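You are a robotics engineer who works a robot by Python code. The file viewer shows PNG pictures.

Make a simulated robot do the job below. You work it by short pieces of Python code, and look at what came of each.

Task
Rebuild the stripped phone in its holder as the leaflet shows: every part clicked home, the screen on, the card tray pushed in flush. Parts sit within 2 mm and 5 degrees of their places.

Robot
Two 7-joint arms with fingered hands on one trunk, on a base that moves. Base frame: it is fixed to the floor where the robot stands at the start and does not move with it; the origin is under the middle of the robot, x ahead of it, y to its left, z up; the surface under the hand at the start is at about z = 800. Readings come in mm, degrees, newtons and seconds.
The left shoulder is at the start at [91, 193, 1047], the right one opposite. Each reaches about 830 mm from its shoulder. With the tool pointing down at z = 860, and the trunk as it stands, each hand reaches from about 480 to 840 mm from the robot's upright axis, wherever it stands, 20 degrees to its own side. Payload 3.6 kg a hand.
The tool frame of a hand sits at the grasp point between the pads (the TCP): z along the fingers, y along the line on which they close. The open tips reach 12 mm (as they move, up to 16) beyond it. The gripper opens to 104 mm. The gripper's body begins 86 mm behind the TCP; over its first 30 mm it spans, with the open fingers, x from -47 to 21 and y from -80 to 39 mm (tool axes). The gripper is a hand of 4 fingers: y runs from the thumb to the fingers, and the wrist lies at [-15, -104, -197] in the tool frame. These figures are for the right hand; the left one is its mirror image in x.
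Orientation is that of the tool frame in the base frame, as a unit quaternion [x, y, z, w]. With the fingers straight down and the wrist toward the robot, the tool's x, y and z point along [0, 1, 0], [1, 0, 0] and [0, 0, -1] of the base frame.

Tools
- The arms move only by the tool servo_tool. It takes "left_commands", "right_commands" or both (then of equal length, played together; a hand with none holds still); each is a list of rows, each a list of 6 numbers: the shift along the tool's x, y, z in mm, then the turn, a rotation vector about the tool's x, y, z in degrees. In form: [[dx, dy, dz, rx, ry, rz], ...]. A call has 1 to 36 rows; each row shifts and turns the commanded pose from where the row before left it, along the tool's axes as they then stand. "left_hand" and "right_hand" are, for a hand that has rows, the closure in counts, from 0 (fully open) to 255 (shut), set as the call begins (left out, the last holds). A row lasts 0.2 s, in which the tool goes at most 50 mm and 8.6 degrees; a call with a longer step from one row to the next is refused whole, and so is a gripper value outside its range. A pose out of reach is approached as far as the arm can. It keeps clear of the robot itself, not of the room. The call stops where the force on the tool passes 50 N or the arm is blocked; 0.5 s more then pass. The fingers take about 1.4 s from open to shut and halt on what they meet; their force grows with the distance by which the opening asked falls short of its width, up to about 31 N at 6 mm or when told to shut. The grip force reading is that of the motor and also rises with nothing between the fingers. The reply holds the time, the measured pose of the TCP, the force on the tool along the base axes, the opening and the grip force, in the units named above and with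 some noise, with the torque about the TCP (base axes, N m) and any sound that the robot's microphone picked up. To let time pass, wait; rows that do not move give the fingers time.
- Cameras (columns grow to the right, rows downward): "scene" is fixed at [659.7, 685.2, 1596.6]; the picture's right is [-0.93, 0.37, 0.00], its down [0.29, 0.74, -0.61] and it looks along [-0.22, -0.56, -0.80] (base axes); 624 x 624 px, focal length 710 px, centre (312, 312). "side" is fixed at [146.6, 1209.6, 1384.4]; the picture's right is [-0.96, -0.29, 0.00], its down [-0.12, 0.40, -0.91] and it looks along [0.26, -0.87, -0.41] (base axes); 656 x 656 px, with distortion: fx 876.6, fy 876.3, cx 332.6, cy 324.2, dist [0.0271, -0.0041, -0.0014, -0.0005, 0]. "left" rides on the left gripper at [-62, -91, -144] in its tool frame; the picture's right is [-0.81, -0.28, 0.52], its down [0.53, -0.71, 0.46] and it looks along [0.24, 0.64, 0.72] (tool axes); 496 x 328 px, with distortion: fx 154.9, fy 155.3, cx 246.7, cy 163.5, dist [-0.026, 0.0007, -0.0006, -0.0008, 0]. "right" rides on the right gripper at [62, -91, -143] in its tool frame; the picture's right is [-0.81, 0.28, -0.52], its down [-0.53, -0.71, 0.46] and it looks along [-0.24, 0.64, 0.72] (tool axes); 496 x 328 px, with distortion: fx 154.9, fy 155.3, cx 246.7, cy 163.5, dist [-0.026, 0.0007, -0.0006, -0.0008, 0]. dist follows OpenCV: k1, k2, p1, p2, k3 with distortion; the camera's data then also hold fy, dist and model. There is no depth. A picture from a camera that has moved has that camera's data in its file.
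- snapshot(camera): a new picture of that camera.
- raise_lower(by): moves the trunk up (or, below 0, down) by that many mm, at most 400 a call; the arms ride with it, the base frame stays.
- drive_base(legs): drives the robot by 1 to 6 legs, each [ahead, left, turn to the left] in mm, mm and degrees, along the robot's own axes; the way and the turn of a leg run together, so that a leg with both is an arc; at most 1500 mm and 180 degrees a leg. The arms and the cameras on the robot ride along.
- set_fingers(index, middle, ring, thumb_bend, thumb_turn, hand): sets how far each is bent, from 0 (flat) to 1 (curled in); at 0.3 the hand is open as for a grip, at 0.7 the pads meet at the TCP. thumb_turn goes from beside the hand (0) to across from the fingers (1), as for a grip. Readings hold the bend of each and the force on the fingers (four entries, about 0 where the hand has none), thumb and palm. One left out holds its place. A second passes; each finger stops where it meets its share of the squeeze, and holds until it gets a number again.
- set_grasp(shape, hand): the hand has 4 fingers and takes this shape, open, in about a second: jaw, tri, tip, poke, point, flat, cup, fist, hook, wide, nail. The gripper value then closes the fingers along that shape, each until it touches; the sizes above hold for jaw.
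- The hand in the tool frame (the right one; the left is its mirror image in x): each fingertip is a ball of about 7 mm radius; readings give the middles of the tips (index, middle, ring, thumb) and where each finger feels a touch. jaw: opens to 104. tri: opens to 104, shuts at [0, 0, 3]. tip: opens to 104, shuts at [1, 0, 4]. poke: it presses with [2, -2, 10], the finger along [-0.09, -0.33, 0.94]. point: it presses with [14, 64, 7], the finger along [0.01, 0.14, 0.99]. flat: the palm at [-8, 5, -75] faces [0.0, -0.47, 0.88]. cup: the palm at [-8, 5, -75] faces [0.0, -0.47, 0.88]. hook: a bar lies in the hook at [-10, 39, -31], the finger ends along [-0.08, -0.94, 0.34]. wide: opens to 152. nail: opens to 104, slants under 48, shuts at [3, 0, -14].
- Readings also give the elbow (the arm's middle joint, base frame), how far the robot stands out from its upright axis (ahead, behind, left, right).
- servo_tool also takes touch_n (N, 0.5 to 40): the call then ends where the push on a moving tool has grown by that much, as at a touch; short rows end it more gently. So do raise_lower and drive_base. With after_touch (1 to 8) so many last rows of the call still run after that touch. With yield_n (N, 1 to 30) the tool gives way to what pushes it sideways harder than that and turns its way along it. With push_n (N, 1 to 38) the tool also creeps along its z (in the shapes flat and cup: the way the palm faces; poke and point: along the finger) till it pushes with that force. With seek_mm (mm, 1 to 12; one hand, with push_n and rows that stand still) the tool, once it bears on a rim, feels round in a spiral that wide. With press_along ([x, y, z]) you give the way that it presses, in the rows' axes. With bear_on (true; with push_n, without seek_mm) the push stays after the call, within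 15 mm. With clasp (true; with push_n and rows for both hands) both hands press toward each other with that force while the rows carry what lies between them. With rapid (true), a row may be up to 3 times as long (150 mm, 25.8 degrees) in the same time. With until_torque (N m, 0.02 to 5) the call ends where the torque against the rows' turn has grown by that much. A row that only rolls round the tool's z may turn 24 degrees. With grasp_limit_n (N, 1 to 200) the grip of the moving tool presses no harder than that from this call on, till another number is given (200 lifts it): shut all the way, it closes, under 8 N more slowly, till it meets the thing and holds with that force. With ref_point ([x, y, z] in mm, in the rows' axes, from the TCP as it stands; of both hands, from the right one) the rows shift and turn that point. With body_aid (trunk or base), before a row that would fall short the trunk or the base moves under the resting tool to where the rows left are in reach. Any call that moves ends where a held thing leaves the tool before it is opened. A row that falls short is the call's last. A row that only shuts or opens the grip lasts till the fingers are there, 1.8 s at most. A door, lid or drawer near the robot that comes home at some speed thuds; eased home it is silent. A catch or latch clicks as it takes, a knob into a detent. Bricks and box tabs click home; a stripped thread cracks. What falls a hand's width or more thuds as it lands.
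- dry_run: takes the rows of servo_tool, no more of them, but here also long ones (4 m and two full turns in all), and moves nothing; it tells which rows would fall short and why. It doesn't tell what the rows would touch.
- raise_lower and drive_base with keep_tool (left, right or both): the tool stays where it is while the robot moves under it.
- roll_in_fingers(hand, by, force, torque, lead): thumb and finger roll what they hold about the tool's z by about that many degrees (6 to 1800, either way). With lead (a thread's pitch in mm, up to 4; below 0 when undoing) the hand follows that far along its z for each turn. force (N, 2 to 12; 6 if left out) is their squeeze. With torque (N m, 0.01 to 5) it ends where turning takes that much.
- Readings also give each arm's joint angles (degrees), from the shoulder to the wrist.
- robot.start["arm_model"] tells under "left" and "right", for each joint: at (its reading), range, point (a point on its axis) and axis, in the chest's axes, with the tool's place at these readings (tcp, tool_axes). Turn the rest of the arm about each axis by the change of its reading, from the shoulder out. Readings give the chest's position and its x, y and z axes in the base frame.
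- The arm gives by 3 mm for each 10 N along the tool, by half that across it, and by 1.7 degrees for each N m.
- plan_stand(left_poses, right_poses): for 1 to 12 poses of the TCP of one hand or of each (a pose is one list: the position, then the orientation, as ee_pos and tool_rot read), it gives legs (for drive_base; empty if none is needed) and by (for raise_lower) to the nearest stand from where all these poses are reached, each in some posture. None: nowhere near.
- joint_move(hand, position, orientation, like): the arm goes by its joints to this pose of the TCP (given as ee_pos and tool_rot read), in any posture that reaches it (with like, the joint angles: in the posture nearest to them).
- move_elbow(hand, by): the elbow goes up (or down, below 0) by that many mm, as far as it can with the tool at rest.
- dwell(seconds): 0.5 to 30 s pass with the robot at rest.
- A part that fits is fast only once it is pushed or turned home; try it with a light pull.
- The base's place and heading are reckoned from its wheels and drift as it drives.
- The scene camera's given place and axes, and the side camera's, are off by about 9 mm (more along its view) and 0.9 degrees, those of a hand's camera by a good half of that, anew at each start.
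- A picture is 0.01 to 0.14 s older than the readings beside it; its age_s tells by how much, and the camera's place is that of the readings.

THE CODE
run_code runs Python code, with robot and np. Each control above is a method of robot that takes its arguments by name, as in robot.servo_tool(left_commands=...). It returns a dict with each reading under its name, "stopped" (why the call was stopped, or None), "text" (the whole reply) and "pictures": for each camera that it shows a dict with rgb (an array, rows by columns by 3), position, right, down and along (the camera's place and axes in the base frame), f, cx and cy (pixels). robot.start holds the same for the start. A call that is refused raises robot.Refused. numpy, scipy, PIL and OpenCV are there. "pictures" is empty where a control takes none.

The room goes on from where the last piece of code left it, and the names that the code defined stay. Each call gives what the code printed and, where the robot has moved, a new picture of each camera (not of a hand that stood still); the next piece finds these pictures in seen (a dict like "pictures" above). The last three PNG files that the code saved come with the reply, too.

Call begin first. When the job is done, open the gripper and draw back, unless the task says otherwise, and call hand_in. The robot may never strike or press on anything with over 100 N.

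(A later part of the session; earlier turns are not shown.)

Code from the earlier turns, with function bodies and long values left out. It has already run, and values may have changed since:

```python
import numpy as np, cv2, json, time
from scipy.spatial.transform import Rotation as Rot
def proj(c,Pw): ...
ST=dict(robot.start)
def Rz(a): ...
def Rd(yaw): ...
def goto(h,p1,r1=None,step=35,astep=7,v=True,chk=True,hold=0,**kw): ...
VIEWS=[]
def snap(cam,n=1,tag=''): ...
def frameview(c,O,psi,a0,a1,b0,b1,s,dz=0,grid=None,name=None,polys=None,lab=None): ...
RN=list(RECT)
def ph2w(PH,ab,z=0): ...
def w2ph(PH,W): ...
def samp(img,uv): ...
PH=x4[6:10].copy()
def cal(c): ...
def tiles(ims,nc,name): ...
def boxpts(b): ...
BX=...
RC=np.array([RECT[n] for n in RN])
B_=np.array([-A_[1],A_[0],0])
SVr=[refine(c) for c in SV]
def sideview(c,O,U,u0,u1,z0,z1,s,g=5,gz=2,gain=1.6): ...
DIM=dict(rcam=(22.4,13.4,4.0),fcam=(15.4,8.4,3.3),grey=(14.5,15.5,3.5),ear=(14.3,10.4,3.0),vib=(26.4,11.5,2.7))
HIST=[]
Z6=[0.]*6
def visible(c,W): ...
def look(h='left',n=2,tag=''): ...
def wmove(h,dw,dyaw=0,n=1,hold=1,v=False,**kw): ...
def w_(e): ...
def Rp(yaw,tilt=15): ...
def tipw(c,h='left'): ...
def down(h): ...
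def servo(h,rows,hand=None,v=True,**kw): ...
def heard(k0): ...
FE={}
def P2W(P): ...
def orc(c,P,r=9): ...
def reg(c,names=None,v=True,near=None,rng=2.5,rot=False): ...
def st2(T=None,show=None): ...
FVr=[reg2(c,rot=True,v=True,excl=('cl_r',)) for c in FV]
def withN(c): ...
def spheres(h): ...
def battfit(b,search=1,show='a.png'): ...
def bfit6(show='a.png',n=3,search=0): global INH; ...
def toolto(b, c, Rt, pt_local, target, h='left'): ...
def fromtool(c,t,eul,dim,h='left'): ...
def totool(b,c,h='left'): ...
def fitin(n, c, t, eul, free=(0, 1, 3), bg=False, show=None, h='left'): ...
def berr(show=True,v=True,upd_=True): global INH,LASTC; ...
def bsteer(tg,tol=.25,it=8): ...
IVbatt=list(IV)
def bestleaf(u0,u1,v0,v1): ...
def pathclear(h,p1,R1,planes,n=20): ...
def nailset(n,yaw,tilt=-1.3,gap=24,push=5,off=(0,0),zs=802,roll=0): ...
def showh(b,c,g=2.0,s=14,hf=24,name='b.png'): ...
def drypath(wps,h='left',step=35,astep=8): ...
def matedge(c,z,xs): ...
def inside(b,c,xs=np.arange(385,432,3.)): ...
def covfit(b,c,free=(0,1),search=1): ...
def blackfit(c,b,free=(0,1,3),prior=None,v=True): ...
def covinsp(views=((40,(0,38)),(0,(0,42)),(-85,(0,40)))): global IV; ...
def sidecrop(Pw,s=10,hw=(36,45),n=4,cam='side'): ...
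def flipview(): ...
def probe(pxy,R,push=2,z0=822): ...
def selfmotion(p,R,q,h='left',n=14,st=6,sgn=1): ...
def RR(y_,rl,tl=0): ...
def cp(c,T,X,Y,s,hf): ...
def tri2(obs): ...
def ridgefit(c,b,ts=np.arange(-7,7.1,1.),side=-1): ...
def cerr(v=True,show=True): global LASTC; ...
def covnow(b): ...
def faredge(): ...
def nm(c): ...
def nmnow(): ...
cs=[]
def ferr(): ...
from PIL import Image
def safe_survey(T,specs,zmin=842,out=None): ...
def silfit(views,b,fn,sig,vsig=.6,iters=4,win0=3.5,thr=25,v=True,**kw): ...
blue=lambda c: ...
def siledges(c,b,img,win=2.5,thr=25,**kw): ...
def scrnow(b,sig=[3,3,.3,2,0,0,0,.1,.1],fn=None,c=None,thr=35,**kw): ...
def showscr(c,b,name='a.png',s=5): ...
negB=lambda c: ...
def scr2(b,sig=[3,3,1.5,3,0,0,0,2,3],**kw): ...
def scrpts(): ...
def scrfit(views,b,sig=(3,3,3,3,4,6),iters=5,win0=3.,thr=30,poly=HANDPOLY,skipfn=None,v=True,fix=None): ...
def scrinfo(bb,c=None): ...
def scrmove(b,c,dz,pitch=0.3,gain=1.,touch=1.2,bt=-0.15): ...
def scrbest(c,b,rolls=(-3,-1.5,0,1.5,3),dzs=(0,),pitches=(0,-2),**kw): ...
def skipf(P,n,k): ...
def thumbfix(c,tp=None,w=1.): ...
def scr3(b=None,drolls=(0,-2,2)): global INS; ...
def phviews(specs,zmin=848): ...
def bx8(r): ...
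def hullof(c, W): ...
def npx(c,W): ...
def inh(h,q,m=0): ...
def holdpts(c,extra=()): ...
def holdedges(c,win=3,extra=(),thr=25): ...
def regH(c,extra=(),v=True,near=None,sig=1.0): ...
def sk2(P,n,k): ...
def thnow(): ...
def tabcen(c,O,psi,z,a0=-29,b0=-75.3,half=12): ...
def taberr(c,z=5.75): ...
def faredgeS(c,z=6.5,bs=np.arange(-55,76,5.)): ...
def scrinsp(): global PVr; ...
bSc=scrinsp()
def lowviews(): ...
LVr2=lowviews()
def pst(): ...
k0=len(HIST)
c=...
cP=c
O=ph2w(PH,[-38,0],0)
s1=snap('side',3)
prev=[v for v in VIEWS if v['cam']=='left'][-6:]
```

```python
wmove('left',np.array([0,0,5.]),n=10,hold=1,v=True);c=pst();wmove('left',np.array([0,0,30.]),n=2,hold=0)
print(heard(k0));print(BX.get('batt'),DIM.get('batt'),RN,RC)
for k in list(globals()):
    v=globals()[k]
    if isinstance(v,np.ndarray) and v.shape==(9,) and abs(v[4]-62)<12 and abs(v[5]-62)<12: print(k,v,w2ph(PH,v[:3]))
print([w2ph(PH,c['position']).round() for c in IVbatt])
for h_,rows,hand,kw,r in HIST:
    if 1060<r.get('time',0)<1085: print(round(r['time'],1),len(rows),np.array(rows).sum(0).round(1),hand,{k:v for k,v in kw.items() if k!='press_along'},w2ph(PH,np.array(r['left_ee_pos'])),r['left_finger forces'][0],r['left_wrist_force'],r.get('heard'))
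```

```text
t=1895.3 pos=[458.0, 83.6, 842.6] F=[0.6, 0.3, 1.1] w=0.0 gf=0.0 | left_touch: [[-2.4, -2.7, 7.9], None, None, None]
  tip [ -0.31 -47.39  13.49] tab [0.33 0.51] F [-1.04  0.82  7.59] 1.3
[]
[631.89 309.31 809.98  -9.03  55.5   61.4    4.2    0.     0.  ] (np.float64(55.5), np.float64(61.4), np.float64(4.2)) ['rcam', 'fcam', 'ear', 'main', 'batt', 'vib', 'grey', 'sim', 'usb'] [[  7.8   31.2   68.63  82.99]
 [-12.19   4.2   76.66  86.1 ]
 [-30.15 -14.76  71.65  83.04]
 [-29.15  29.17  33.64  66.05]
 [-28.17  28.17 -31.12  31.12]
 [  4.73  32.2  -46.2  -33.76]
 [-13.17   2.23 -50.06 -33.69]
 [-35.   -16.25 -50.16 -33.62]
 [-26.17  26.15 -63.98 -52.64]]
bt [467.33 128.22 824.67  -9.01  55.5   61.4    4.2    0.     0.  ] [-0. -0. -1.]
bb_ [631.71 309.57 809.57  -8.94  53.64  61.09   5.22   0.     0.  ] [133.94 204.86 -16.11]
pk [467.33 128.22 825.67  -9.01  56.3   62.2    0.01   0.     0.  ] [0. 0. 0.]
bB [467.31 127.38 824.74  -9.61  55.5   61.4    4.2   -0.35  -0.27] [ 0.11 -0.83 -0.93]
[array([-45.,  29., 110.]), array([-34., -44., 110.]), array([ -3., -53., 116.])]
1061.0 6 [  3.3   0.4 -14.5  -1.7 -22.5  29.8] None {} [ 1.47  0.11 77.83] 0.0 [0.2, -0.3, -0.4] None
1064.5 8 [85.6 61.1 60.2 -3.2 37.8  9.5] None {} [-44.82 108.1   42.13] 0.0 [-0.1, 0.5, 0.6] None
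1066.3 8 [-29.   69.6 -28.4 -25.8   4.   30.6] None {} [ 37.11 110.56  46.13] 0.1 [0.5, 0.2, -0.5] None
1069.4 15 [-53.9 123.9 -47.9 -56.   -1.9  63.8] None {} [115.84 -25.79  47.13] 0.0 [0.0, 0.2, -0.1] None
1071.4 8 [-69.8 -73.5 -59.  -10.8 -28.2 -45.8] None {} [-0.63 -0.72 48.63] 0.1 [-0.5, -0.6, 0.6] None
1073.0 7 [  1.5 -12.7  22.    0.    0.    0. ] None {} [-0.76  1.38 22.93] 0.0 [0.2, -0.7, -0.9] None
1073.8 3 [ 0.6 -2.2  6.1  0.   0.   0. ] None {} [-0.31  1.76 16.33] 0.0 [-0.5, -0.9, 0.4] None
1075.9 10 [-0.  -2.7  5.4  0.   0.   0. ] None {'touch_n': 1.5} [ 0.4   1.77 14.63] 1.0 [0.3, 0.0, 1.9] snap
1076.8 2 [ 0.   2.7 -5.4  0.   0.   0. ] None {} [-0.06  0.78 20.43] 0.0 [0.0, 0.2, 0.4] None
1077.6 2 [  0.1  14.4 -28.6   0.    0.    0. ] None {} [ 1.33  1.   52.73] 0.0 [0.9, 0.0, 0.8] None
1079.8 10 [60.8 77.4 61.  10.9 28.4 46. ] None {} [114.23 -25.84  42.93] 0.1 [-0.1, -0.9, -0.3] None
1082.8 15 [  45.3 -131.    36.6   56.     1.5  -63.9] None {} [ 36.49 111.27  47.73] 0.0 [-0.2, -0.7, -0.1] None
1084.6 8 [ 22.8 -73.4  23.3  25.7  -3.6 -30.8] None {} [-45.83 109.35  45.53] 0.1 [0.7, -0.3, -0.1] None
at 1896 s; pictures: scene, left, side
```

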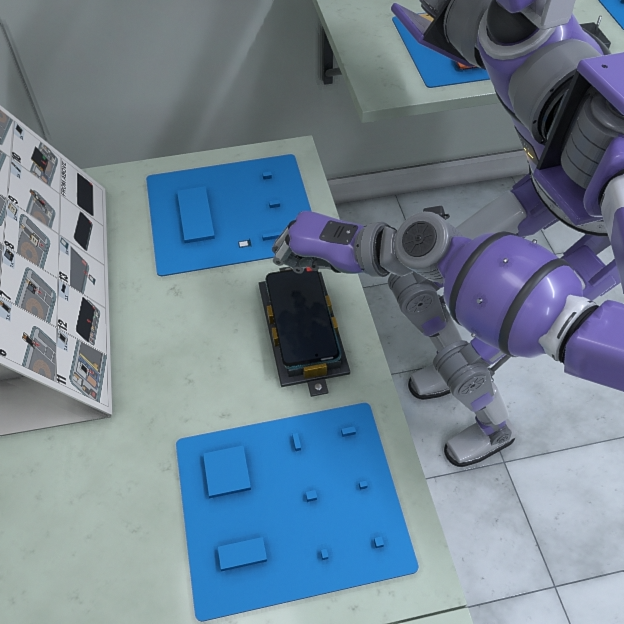

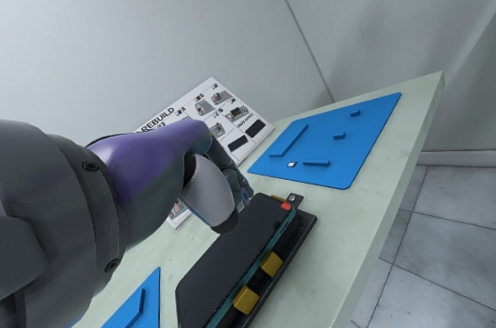

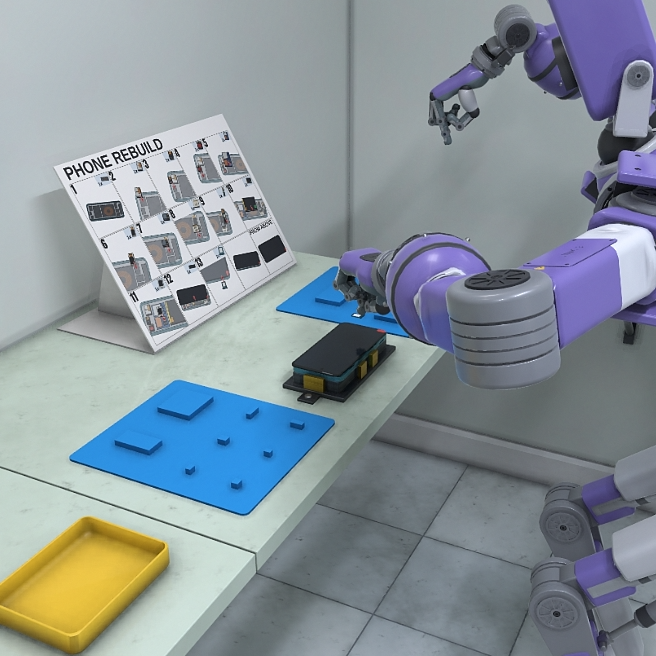

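```python
VB=list(IVbatt)+list(IV)
print([w2ph(PH,c['position']).round().tolist() for c in VB])
def zcons(views,a0,a1,b0,b1,zs=np.arange(-1,7.01,.25)):
    sc=[]
    for z in zs:
        aa,bb=np.meshgrid(np.arange(a0,a1,.3),np.arange(b0,b1,.3));W=P2W(np.c_[aa.ravel(),bb.ravel(),np.full(aa.size,z)]);ims=[]
        for c in views:
            uv=proj(c,W)
            if np.isnan(uv).any() or not visible(c,W[[0,-1,aa.shape[1]-1,-aa.shape[1]]]).all(): ims.append(None);continue
            v=np.stack([samp(c['rgbf'][...,k],uv) for k in range(3)],1);v=v-v.mean(0);ims.append(v.ravel()/np.linalg.norm(v))
        ok=[m for m in ims if m is not None];sc.append(np.mean([ok[i]@ok[j] for i in range(len(ok)) for j in range(i)]) if len(ok)>1 else -1)
    sc=np.array(sc);j=np.argmax(sc);return zs[j],sc[j].round(2),len(ok)
for nm_,r in dict(text1=(8,24,0,24),text2=(8,24,-24,0),text3=(-8,8,-5,24),text4=(-8,8,-26,-5),green=(-26,-10,-30,-15),orange=(-24,-12,15,27),grey=(-12,1,-48,-36),sim=(-33,-19,-48,-36),vib=(8,30,-45,-35),usb=(-5,22,-62,-55)).items(): print(nm_,zcons(VB,*r))
tiles([frameview(c,PH[:3],PH[3],-40,40,-70,40,7,dz=3.3,grid=10) for c in VB[:4]],2,'a.png')
```

```text
[[-45.0, 29.0, 110.0], [-34.0, -44.0, 110.0], [-3.0, -53.0, 116.0], [-47.0, -2.0, 108.0], [-16.0, -10.0, 118.0]]
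text1 (np.float64(3.75), np.float32(0.95), 4)
text2 (np.float64(4.25), np.float32(0.97), 3)
text3 (np.float64(3.5), np.float32(0.91), 4)
text4 (np.float64(4.25), np.float32(0.95), 3)
green (np.float64(4.25), np.float32(0.99), 3)
orange (np.float64(3.5), np.float32(0.97), 5)
grey (np.float64(-1.0), np.int64(-1), 1)
sim (np.float64(-1.0), np.int64(-1), 1)
vib (np.float64(2.25), np.float32(0.93), 2)
usb (np.float64(-1.0), np.int64(-1), 1)
at 1896 s; pictures: a.png
```

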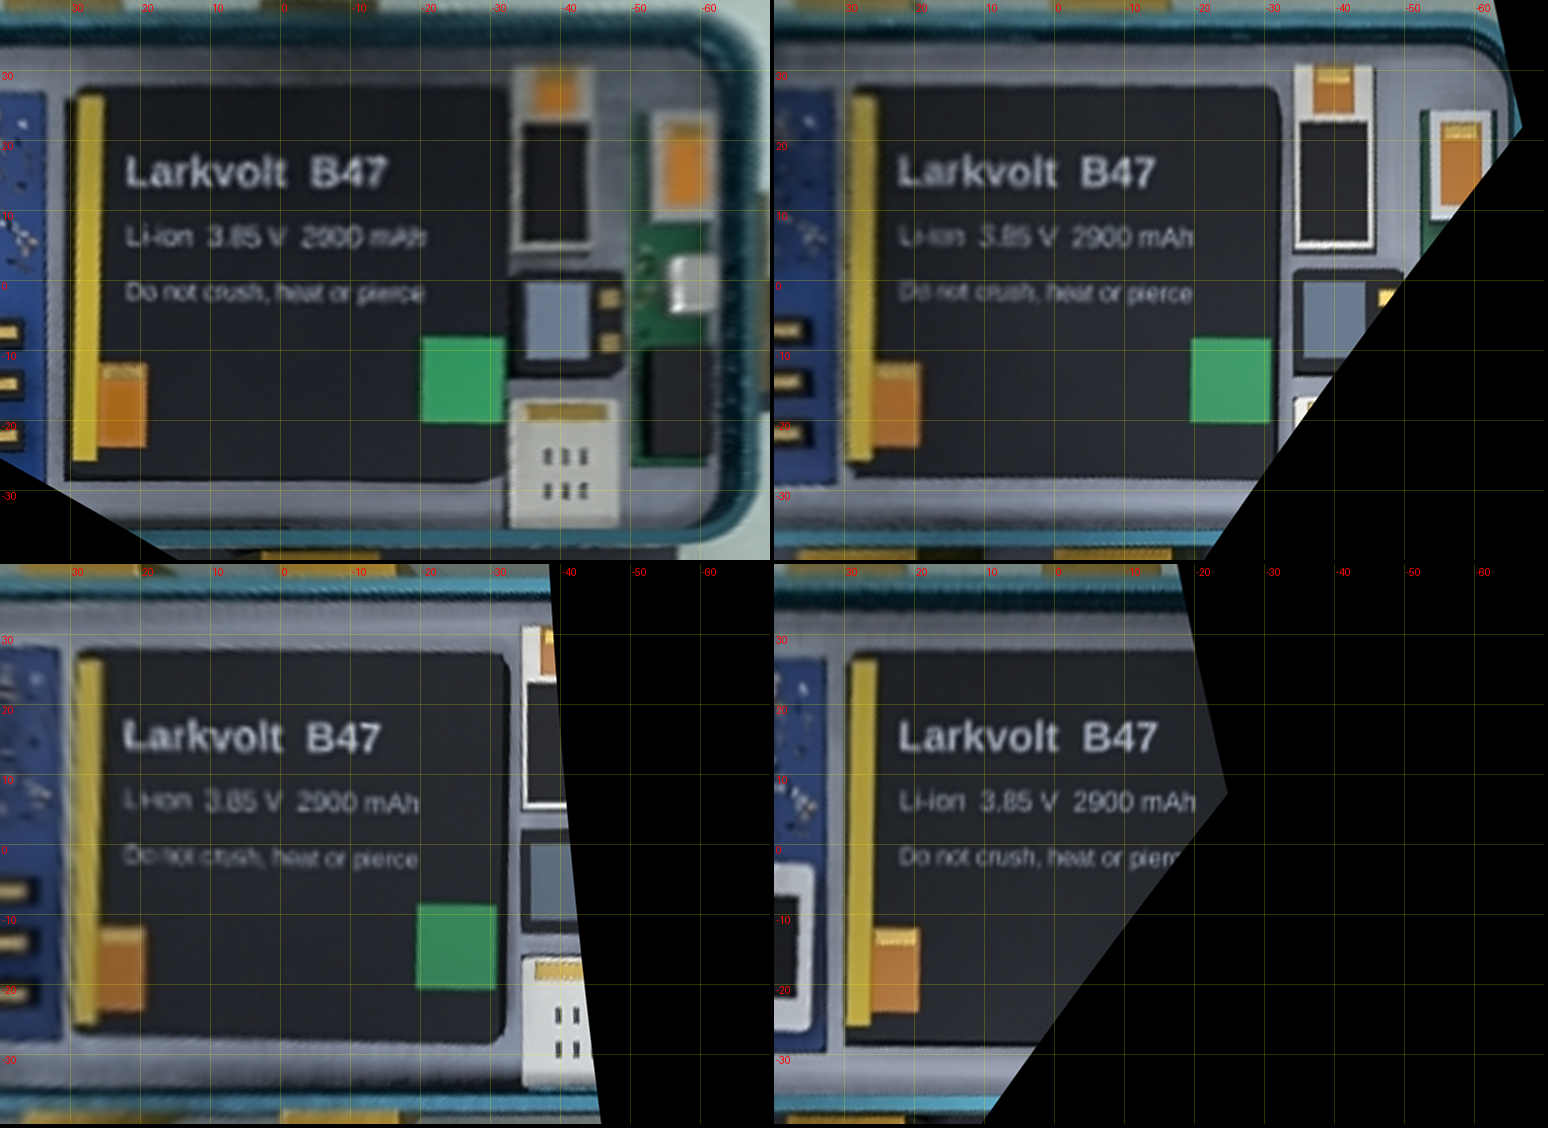

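```python
print({k:round(float(v[1]),2) for k,v in FE.items()});print({k:np.round(v,1).tolist() for k,v in DIM.items()})
VF=list(FVr)
zs=np.arange(-2,7.01,.25)
R_=dict(rc1=(9,19,70,82),rc2=(19,30,70,82),fc1=(-11,-4,78,85),fc2=(-4,3,78,85),ear1=(-29,-21,73,82),ear2=(-22,-15,73,82),shield=(2,29,47,66),orange=(-27,0,51,65),conn=(-26,-3,37,47),grey=(-12,1,-48,-36),sim=(-33,-19,-48,-36),vib1=(6,18,-45,-35),vib2=(20,31,-45,-35),usb1=(10,24,-63,-54),usb2=(-5,6,-63,-54),usb3=(-25,-8,-63,-53))
for k,r in R_.items(): print(k,zcons(VF,*r,zs=zs))
O=ph2w(PH,[-38,0],0)
tiles([sideview(c,O,B_,-75,100,-8,12,10,g=10,gain=1.5) for c in SVr],1,'a.png')
```

```text
{'m_or': 1.38, 'm_sh': 1.7, 'v_bk': 2.1, 'g_gy': 2.79, 's_go': 1.41, 'cl_r': 0.19, 'u_fr': 2.5, 'e_rd': 2.27, 'r_sh': 3.19, 'cl_l': 0.26, 'cl_f1': 0.34, 'cl_f2': 0.21, 'cl_n1': -0.74, 'cl_n2': -0.73}
{'rcam': [22.4, 13.4, 4.0], 'fcam': [15.4, 8.4, 3.3], 'grey': [14.5, 15.5, 3.5], 'ear': [14.3, 10.4, 3.0], 'vib': [26.4, 11.5, 2.7], 'main': [57.5, 31.7, 2.5], 'sim': [19.2, 15.9, 3.0], 'usb': [51.3, 10.5, 3.7], 'batt': [55.5, 61.4, 4.2], 'cover': [24.0, 14.0, 0.8], 'covB': [24.0, 14.0, 0.8]}
rc1 (np.float64(3.5), np.float32(0.9), 9)
rc2 (np.float64(3.5), np.float32(0.9), 9)
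fc1 (np.float64(2.5), np.float32(0.56), 9)
fc2 (np.float64(2.5), np.float32(0.94), 9)
ear1 (np.float64(2.25), np.float32(0.94), 8)
ear2 (np.float64(2.5), np.float32(0.92), 8)
shield (np.float64(1.5), np.float32(0.95), 9)
orange (np.float64(1.75), np.float32(0.93), 8)
conn (np.float64(1.75), np.float32(0.95), 9)
grey (np.float64(2.75), np.float32(0.9), 6)
sim (np.float64(1.5), np.float32(0.8), 5)
vib1 (np.float64(2.25), np.float32(0.89), 7)
vib2 (np.float64(2.25), np.float32(0.95), 6)
usb1 (np.float64(2.75), np.float32(0.76), 5)
usb2 (np.float64(1.5), np.float32(0.94), 5)
usb3 (np.float64(0.0), np.float32(0.64), 5)
at 1896 s; pictures: a.png
```

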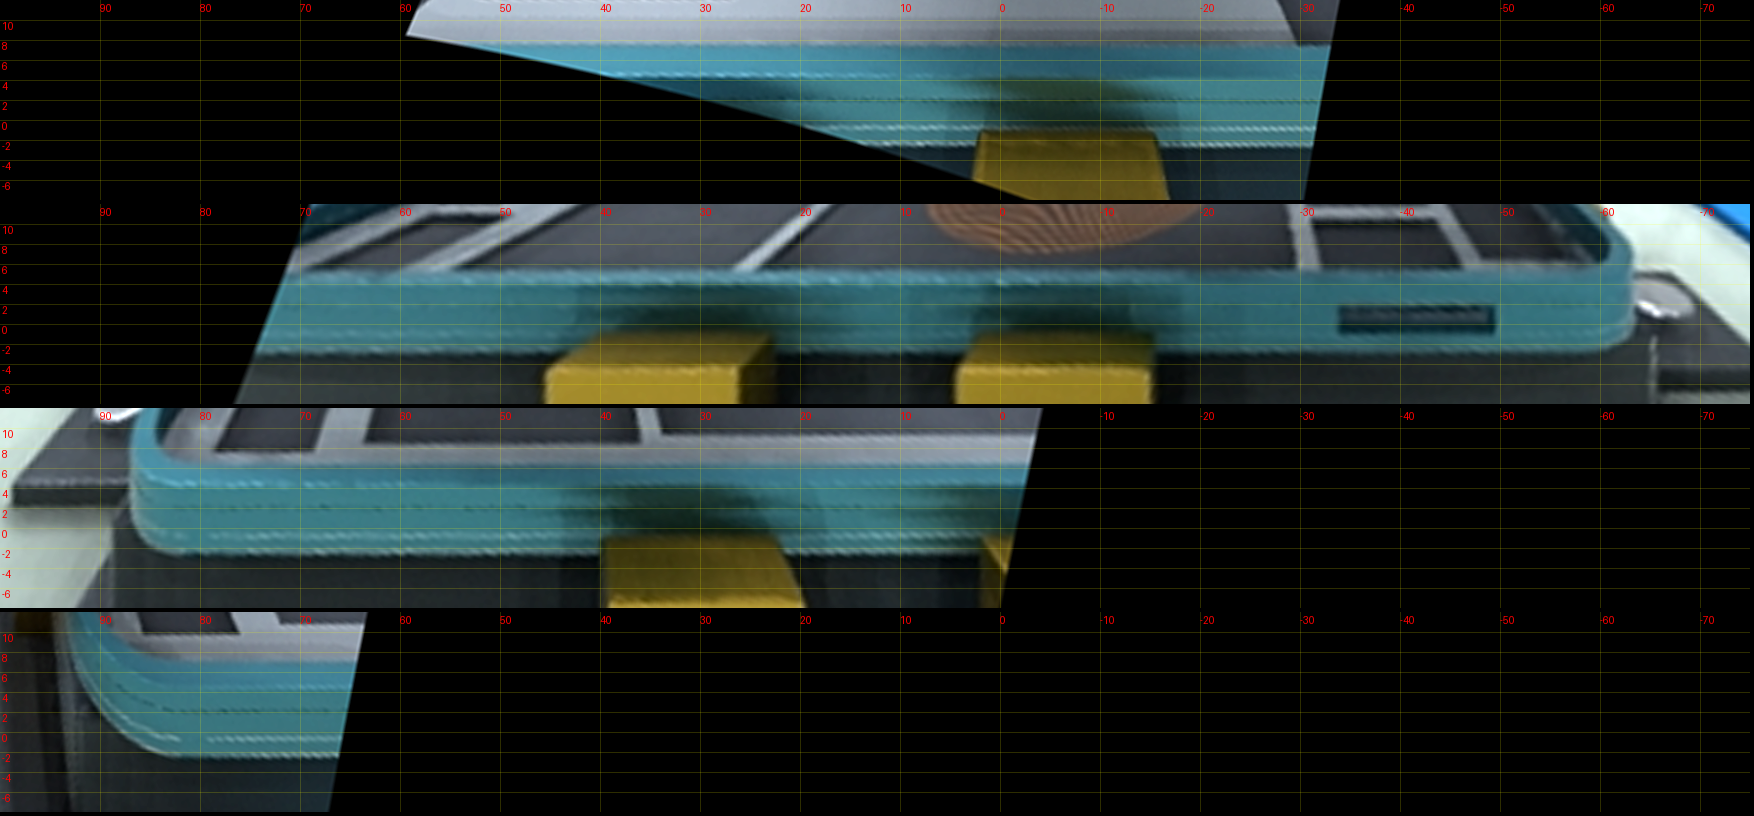

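```python
goto('left',ph2w(PH,[20,20],62),Rd(-45),v=False)
bSc=scrinsp()
goto('left',ph2w(PH,[60,0],75),Rd(-25)*Rot.from_euler('y',45,degrees=True),v=False)
LVr3=lowviews()
tiles([sideview(c,O,B_,-75,100,-8,12,10,g=10,gain=1.5) for c in LVr3+LVr2],1,'b.png')
```

```text
regH n 95 clamp 26 shift [-0.12 -1.16  0.41] med 0.13
regH n 44 clamp 12 shift [ 0.   -0.99 -0.44] med 0.05
regH n 109 clamp 26 shift [ 0.42 -0.92  0.74] med 0.14
regH n 105 clamp 26 shift [0.08 0.1  0.43] med 0.18
regH n 44 clamp 44 shift [0.5  0.42 0.34] med 0.15
regH n 45 clamp 43 shift [1.33 0.69 0.84] med 0.12
scrfit n 855 med px 0.19 out 146
centre [ 1.28 12.37  5.02] ypr -1.07 [ 0.07 -0.21]  
  corners NR,FR,NL,FL [[-0.2, 1.1, 1.4], [-0.2, -0.3, 1.3], [2.8, 1.1, 0.8], [2.8, -0.3, 0.7]]
regH n 72 clamp 22 shift [ 0.43 -1.03  0.11] med 0.13
regH n 29 clamp 4 shift [-1.01 -1.98  0.96] med 0.05
regH n 51 clamp 3 shift [-0.94 -1.17  0.98] med 0.1
at 1914 s; pictures: scene, left, side, a.png, b.png
```

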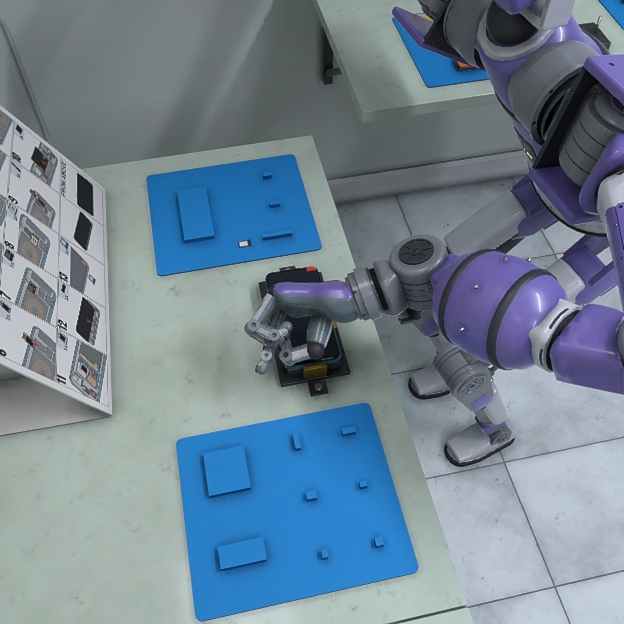

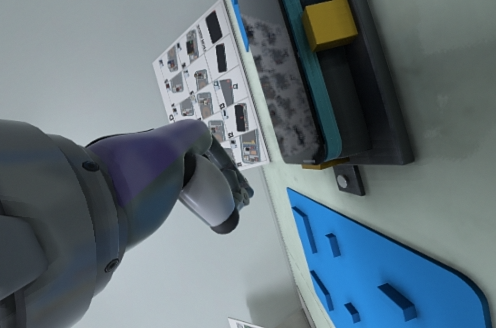

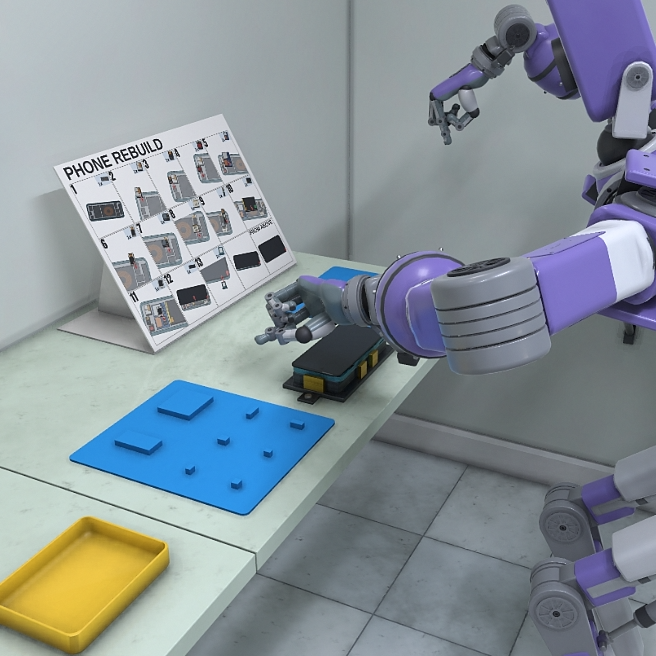

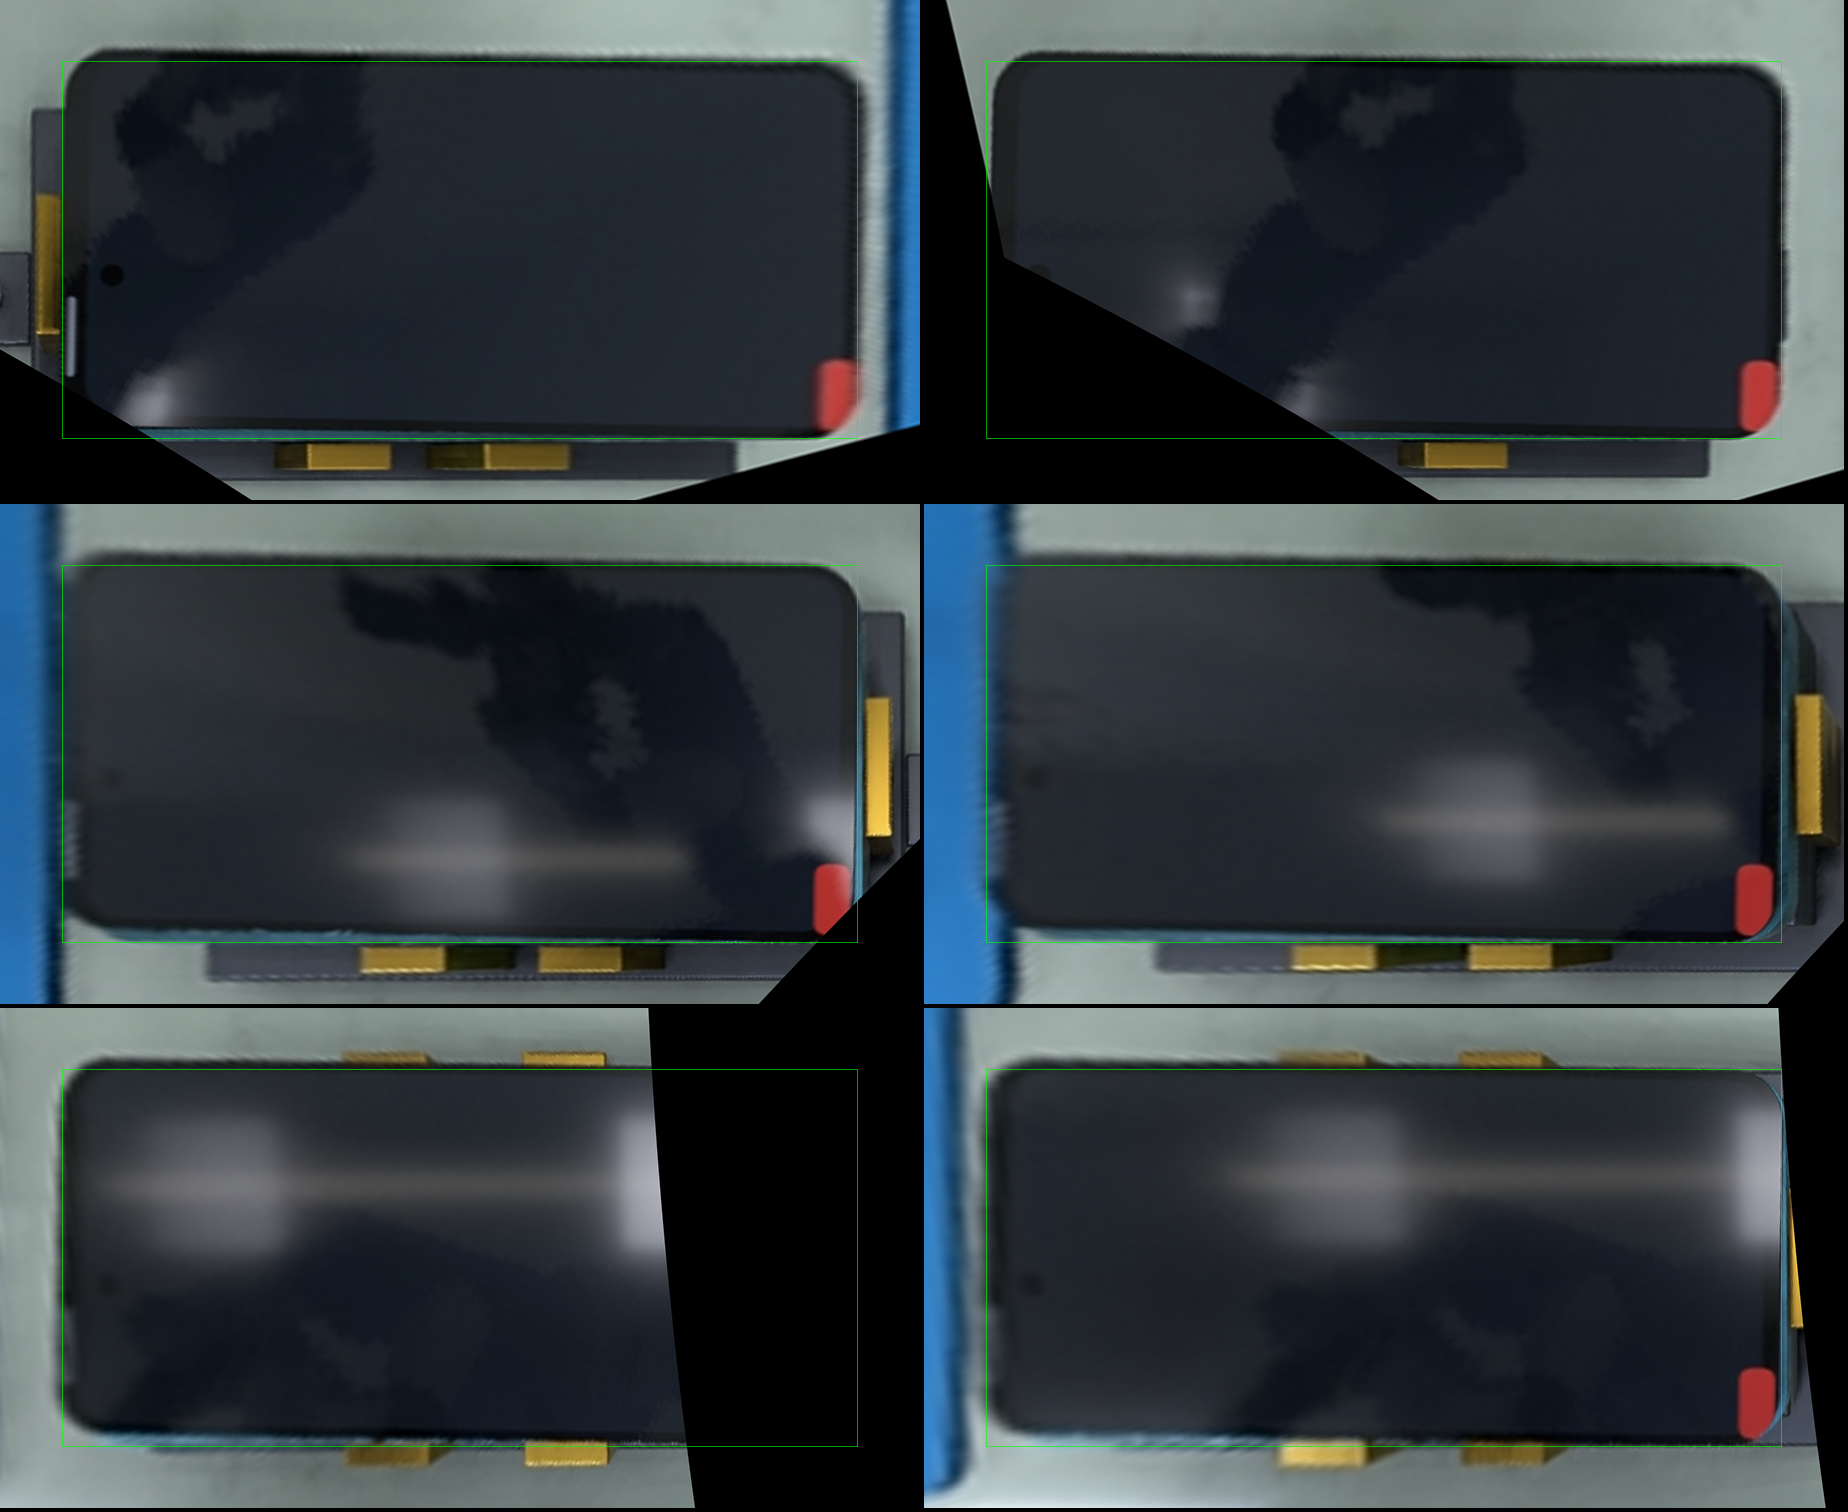

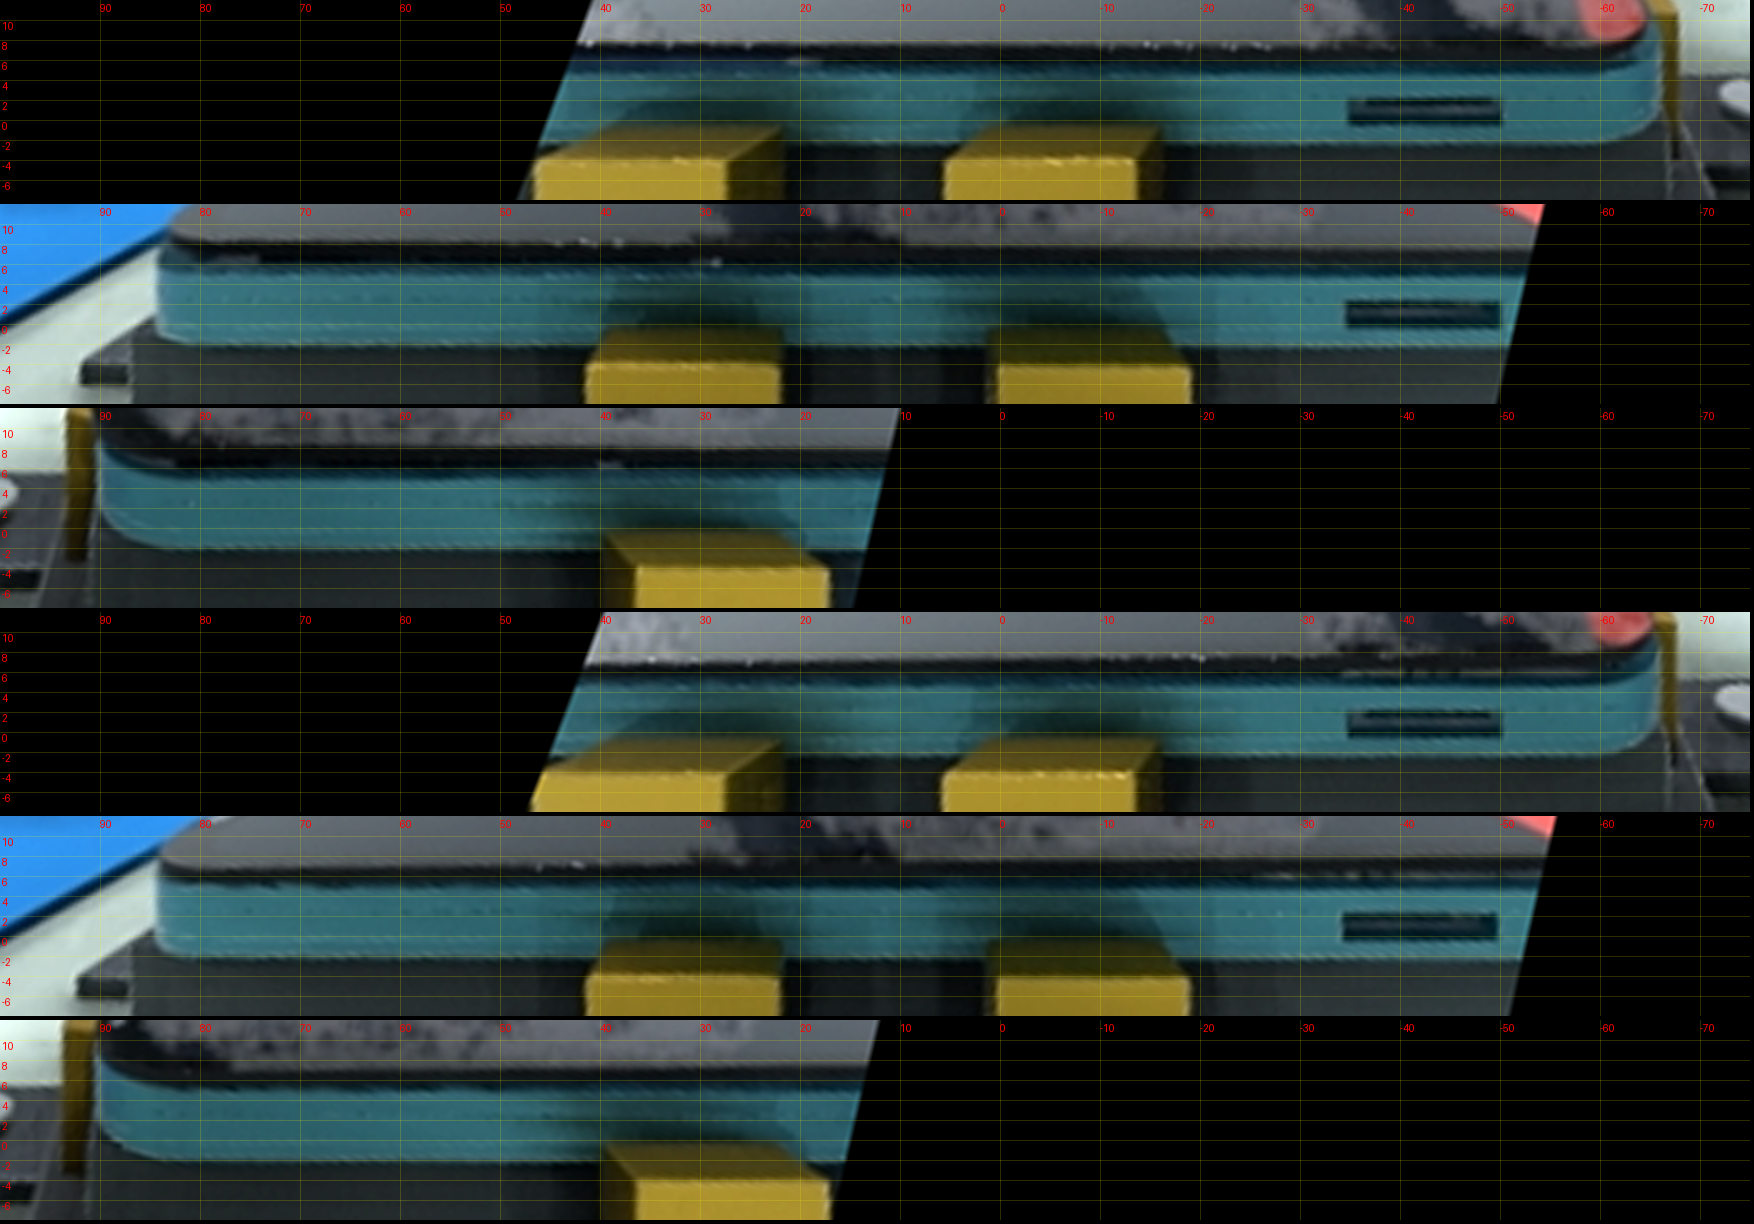

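```python
T=ph2w(PH,[2,55],6.6);R=Rp(-45,27)
wmove('left',np.array([0,0,15.]),n=1,hold=0)
goto('left',T+[0,0,55],R,v=False)
tp=np.array(ST['left_fingertips'][0]);p=T+[0,0,7+3]-R.apply(tp);goto('left',p,R,step=10,hold=2,v=False)
def slitcen(c,z=6.4,a0=-18.5,b0=89.3):
    aa,bb_=np.meshgrid(np.arange(-12,12,.2)+a0,np.arange(-1.9,1.9,.1)+b0,indexing='ij');W=P2W(np.c_[aa.ravel(),bb_.ravel(),np.full(aa.size,z)])
    v=samp(c['rgbf'][...,0],proj(c,W)).reshape(aa.shape);lo=np.percentile(v,30);m=np.clip(((v-lo)/(np.percentile(v,97)-lo)-.35)/.3,0,1)
    return np.array([(aa*m).sum(),(bb_*m).sum()])/m.sum()-[-19.85,89.2]
def pst():
    c=regH(look('left',4),[boxpts(bSc)],v=False);print('  tip',w2ph(PH,tipw(c)),'slit',slitcen(c),'tab',taberr(c,7.0),'F',w2ph(PH,PH[:3]+np.array(ST['left_mean force'])),ST['left_finger forces'][0]);return c
c=pst();k0=len(HIST)
wmove('left',np.array([0,0,-6.]),n=14,hold=0,touch_n=1.0,v=True);c=pst();showscr(c,bSc)
```

```text
tip [ 1.19 54.19 15.67] slit [2.7  0.74] tab [0.75 0.96] F [ 0.   -0.02  0.05] 0.0
t=1920.3 pos=[479.7, 183.1, 842.7] F=[-0.6, 0.3, 2.3] w=0.0 gf=0.1 STOP: stopped in row 7 (left hand): the force on the tool changed by as much as was asked; the commanded pose now li | left_touch: [[-2.2, -2.9, 7.9], None, None, None]
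  tip [ 3.85 53.46 13.86] slit [1.96 0.52] tab [1.02 0.7 ] F [ 0.   -0.02  0.05] 0.8
at 1920 s; pictures: scene, left, side, a.png
```

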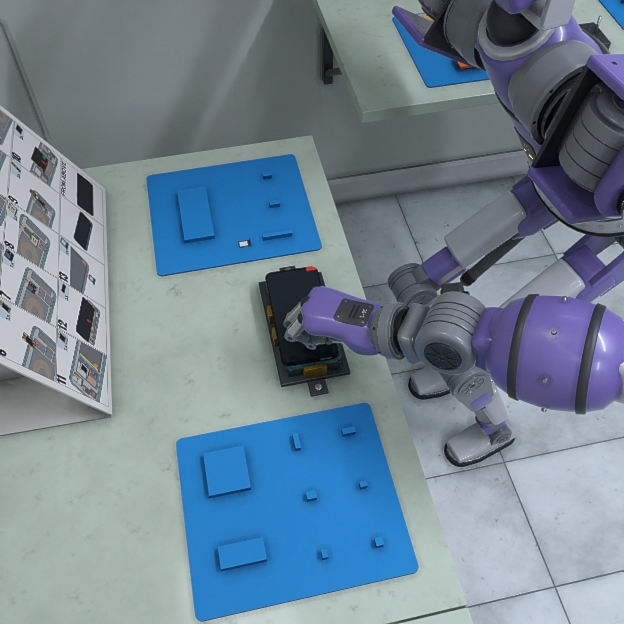

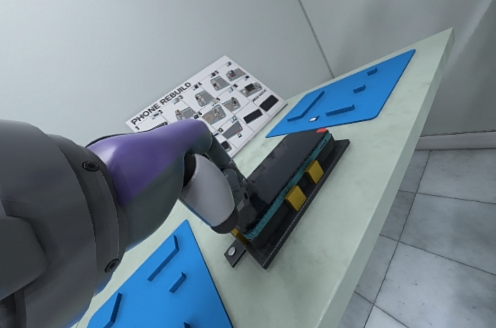

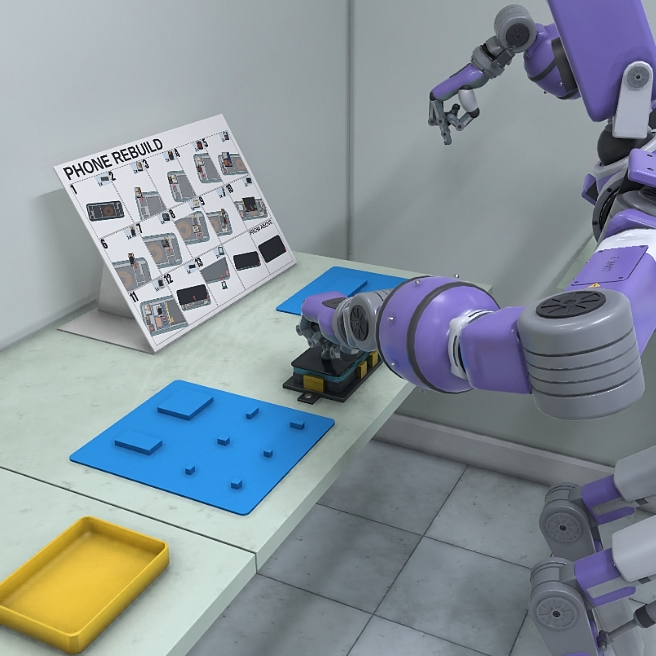

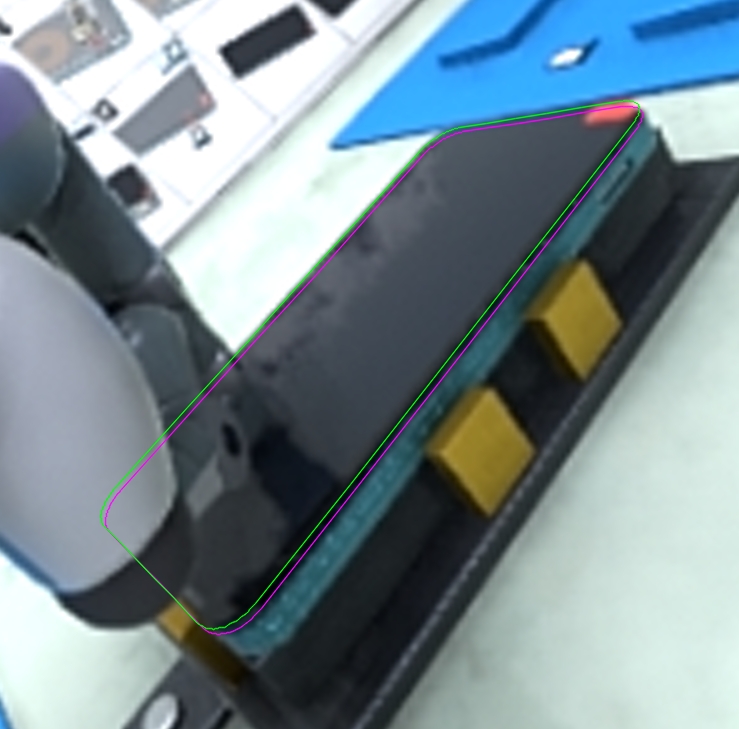

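```python
def band(c,bs=((68,80),(45,60),(5,18),(-30,-20))):
    o=w2ph(PH,c['position']);zs=np.arange(-7,12,.1);im=(c['rgbf'][...,1]+c['rgbf'][...,2])/2-c['rgbf'][...,0];out=[]
    for b0,b1 in bs:
        bb,zz=np.meshgrid(np.arange(b0,b1,.5),zs);v=samp(im,proj(c,P2W(np.c_[np.full(bb.size,-38.),bb.ravel(),zz.ravel()]))).reshape(bb.shape).mean(1)
        pk=v[(zs>-1.5)&(zs<3)].mean();j=np.argmin(abs(zs-1));th=(pk+np.percentile(v,10))/2
        hi=j+np.argmax(v[j:]<th);lo=j-np.argmax(v[j::-1]<th);out.append(round(float(zs[hi]-zs[lo]),1))
    return out,round((o[2]-4)/(-38-o[0]),2)
def pst():
    c=regH(look('left',4),[boxpts(bSc)],v=False);print('  tip',w2ph(PH,tipw(c)),'band',band(c),'tab',taberr(c,7.0),'F',w2ph(PH,PH[:3]+np.array(ST['left_mean force'])),ST['left_finger forces'][0]);cs.append(c);return c
cs=[];c=pst()
for i in range(2):
    r=wmove('left',w_([-0.7,-0.15]),n=2,hold=3,push_n=1.3,press_along=down('left'));c=pst()
print(heard(k0));tiles([sideview(c,O,B_,-75,100,-8,12,10,g=10,gain=1.5) for c in cs],1,'b.png')
```

```text
tip [ 3.83 53.5  13.89] band ([8.6, 8.9, 9.1, 8.8], np.float64(0.84)) tab [1.08 0.6 ] F [ 0.   -0.02  0.05] 0.8
  tip [ 4.36 52.8  14.81] band ([8.6, 9.0, 9.1, 8.8], np.float64(0.83)) tab [0.84 0.34] F [ 0.42 -0.41  1.02] 3.0
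  tip [ 1.13 51.89 13.65] band ([8.6, 8.6, 8.7, 8.9], np.float64(0.83)) tab [1.71 0.14] F [ 0.58 -0.48  1.73] 1.4
[]
at 1923 s; pictures: scene, side, b.png
```

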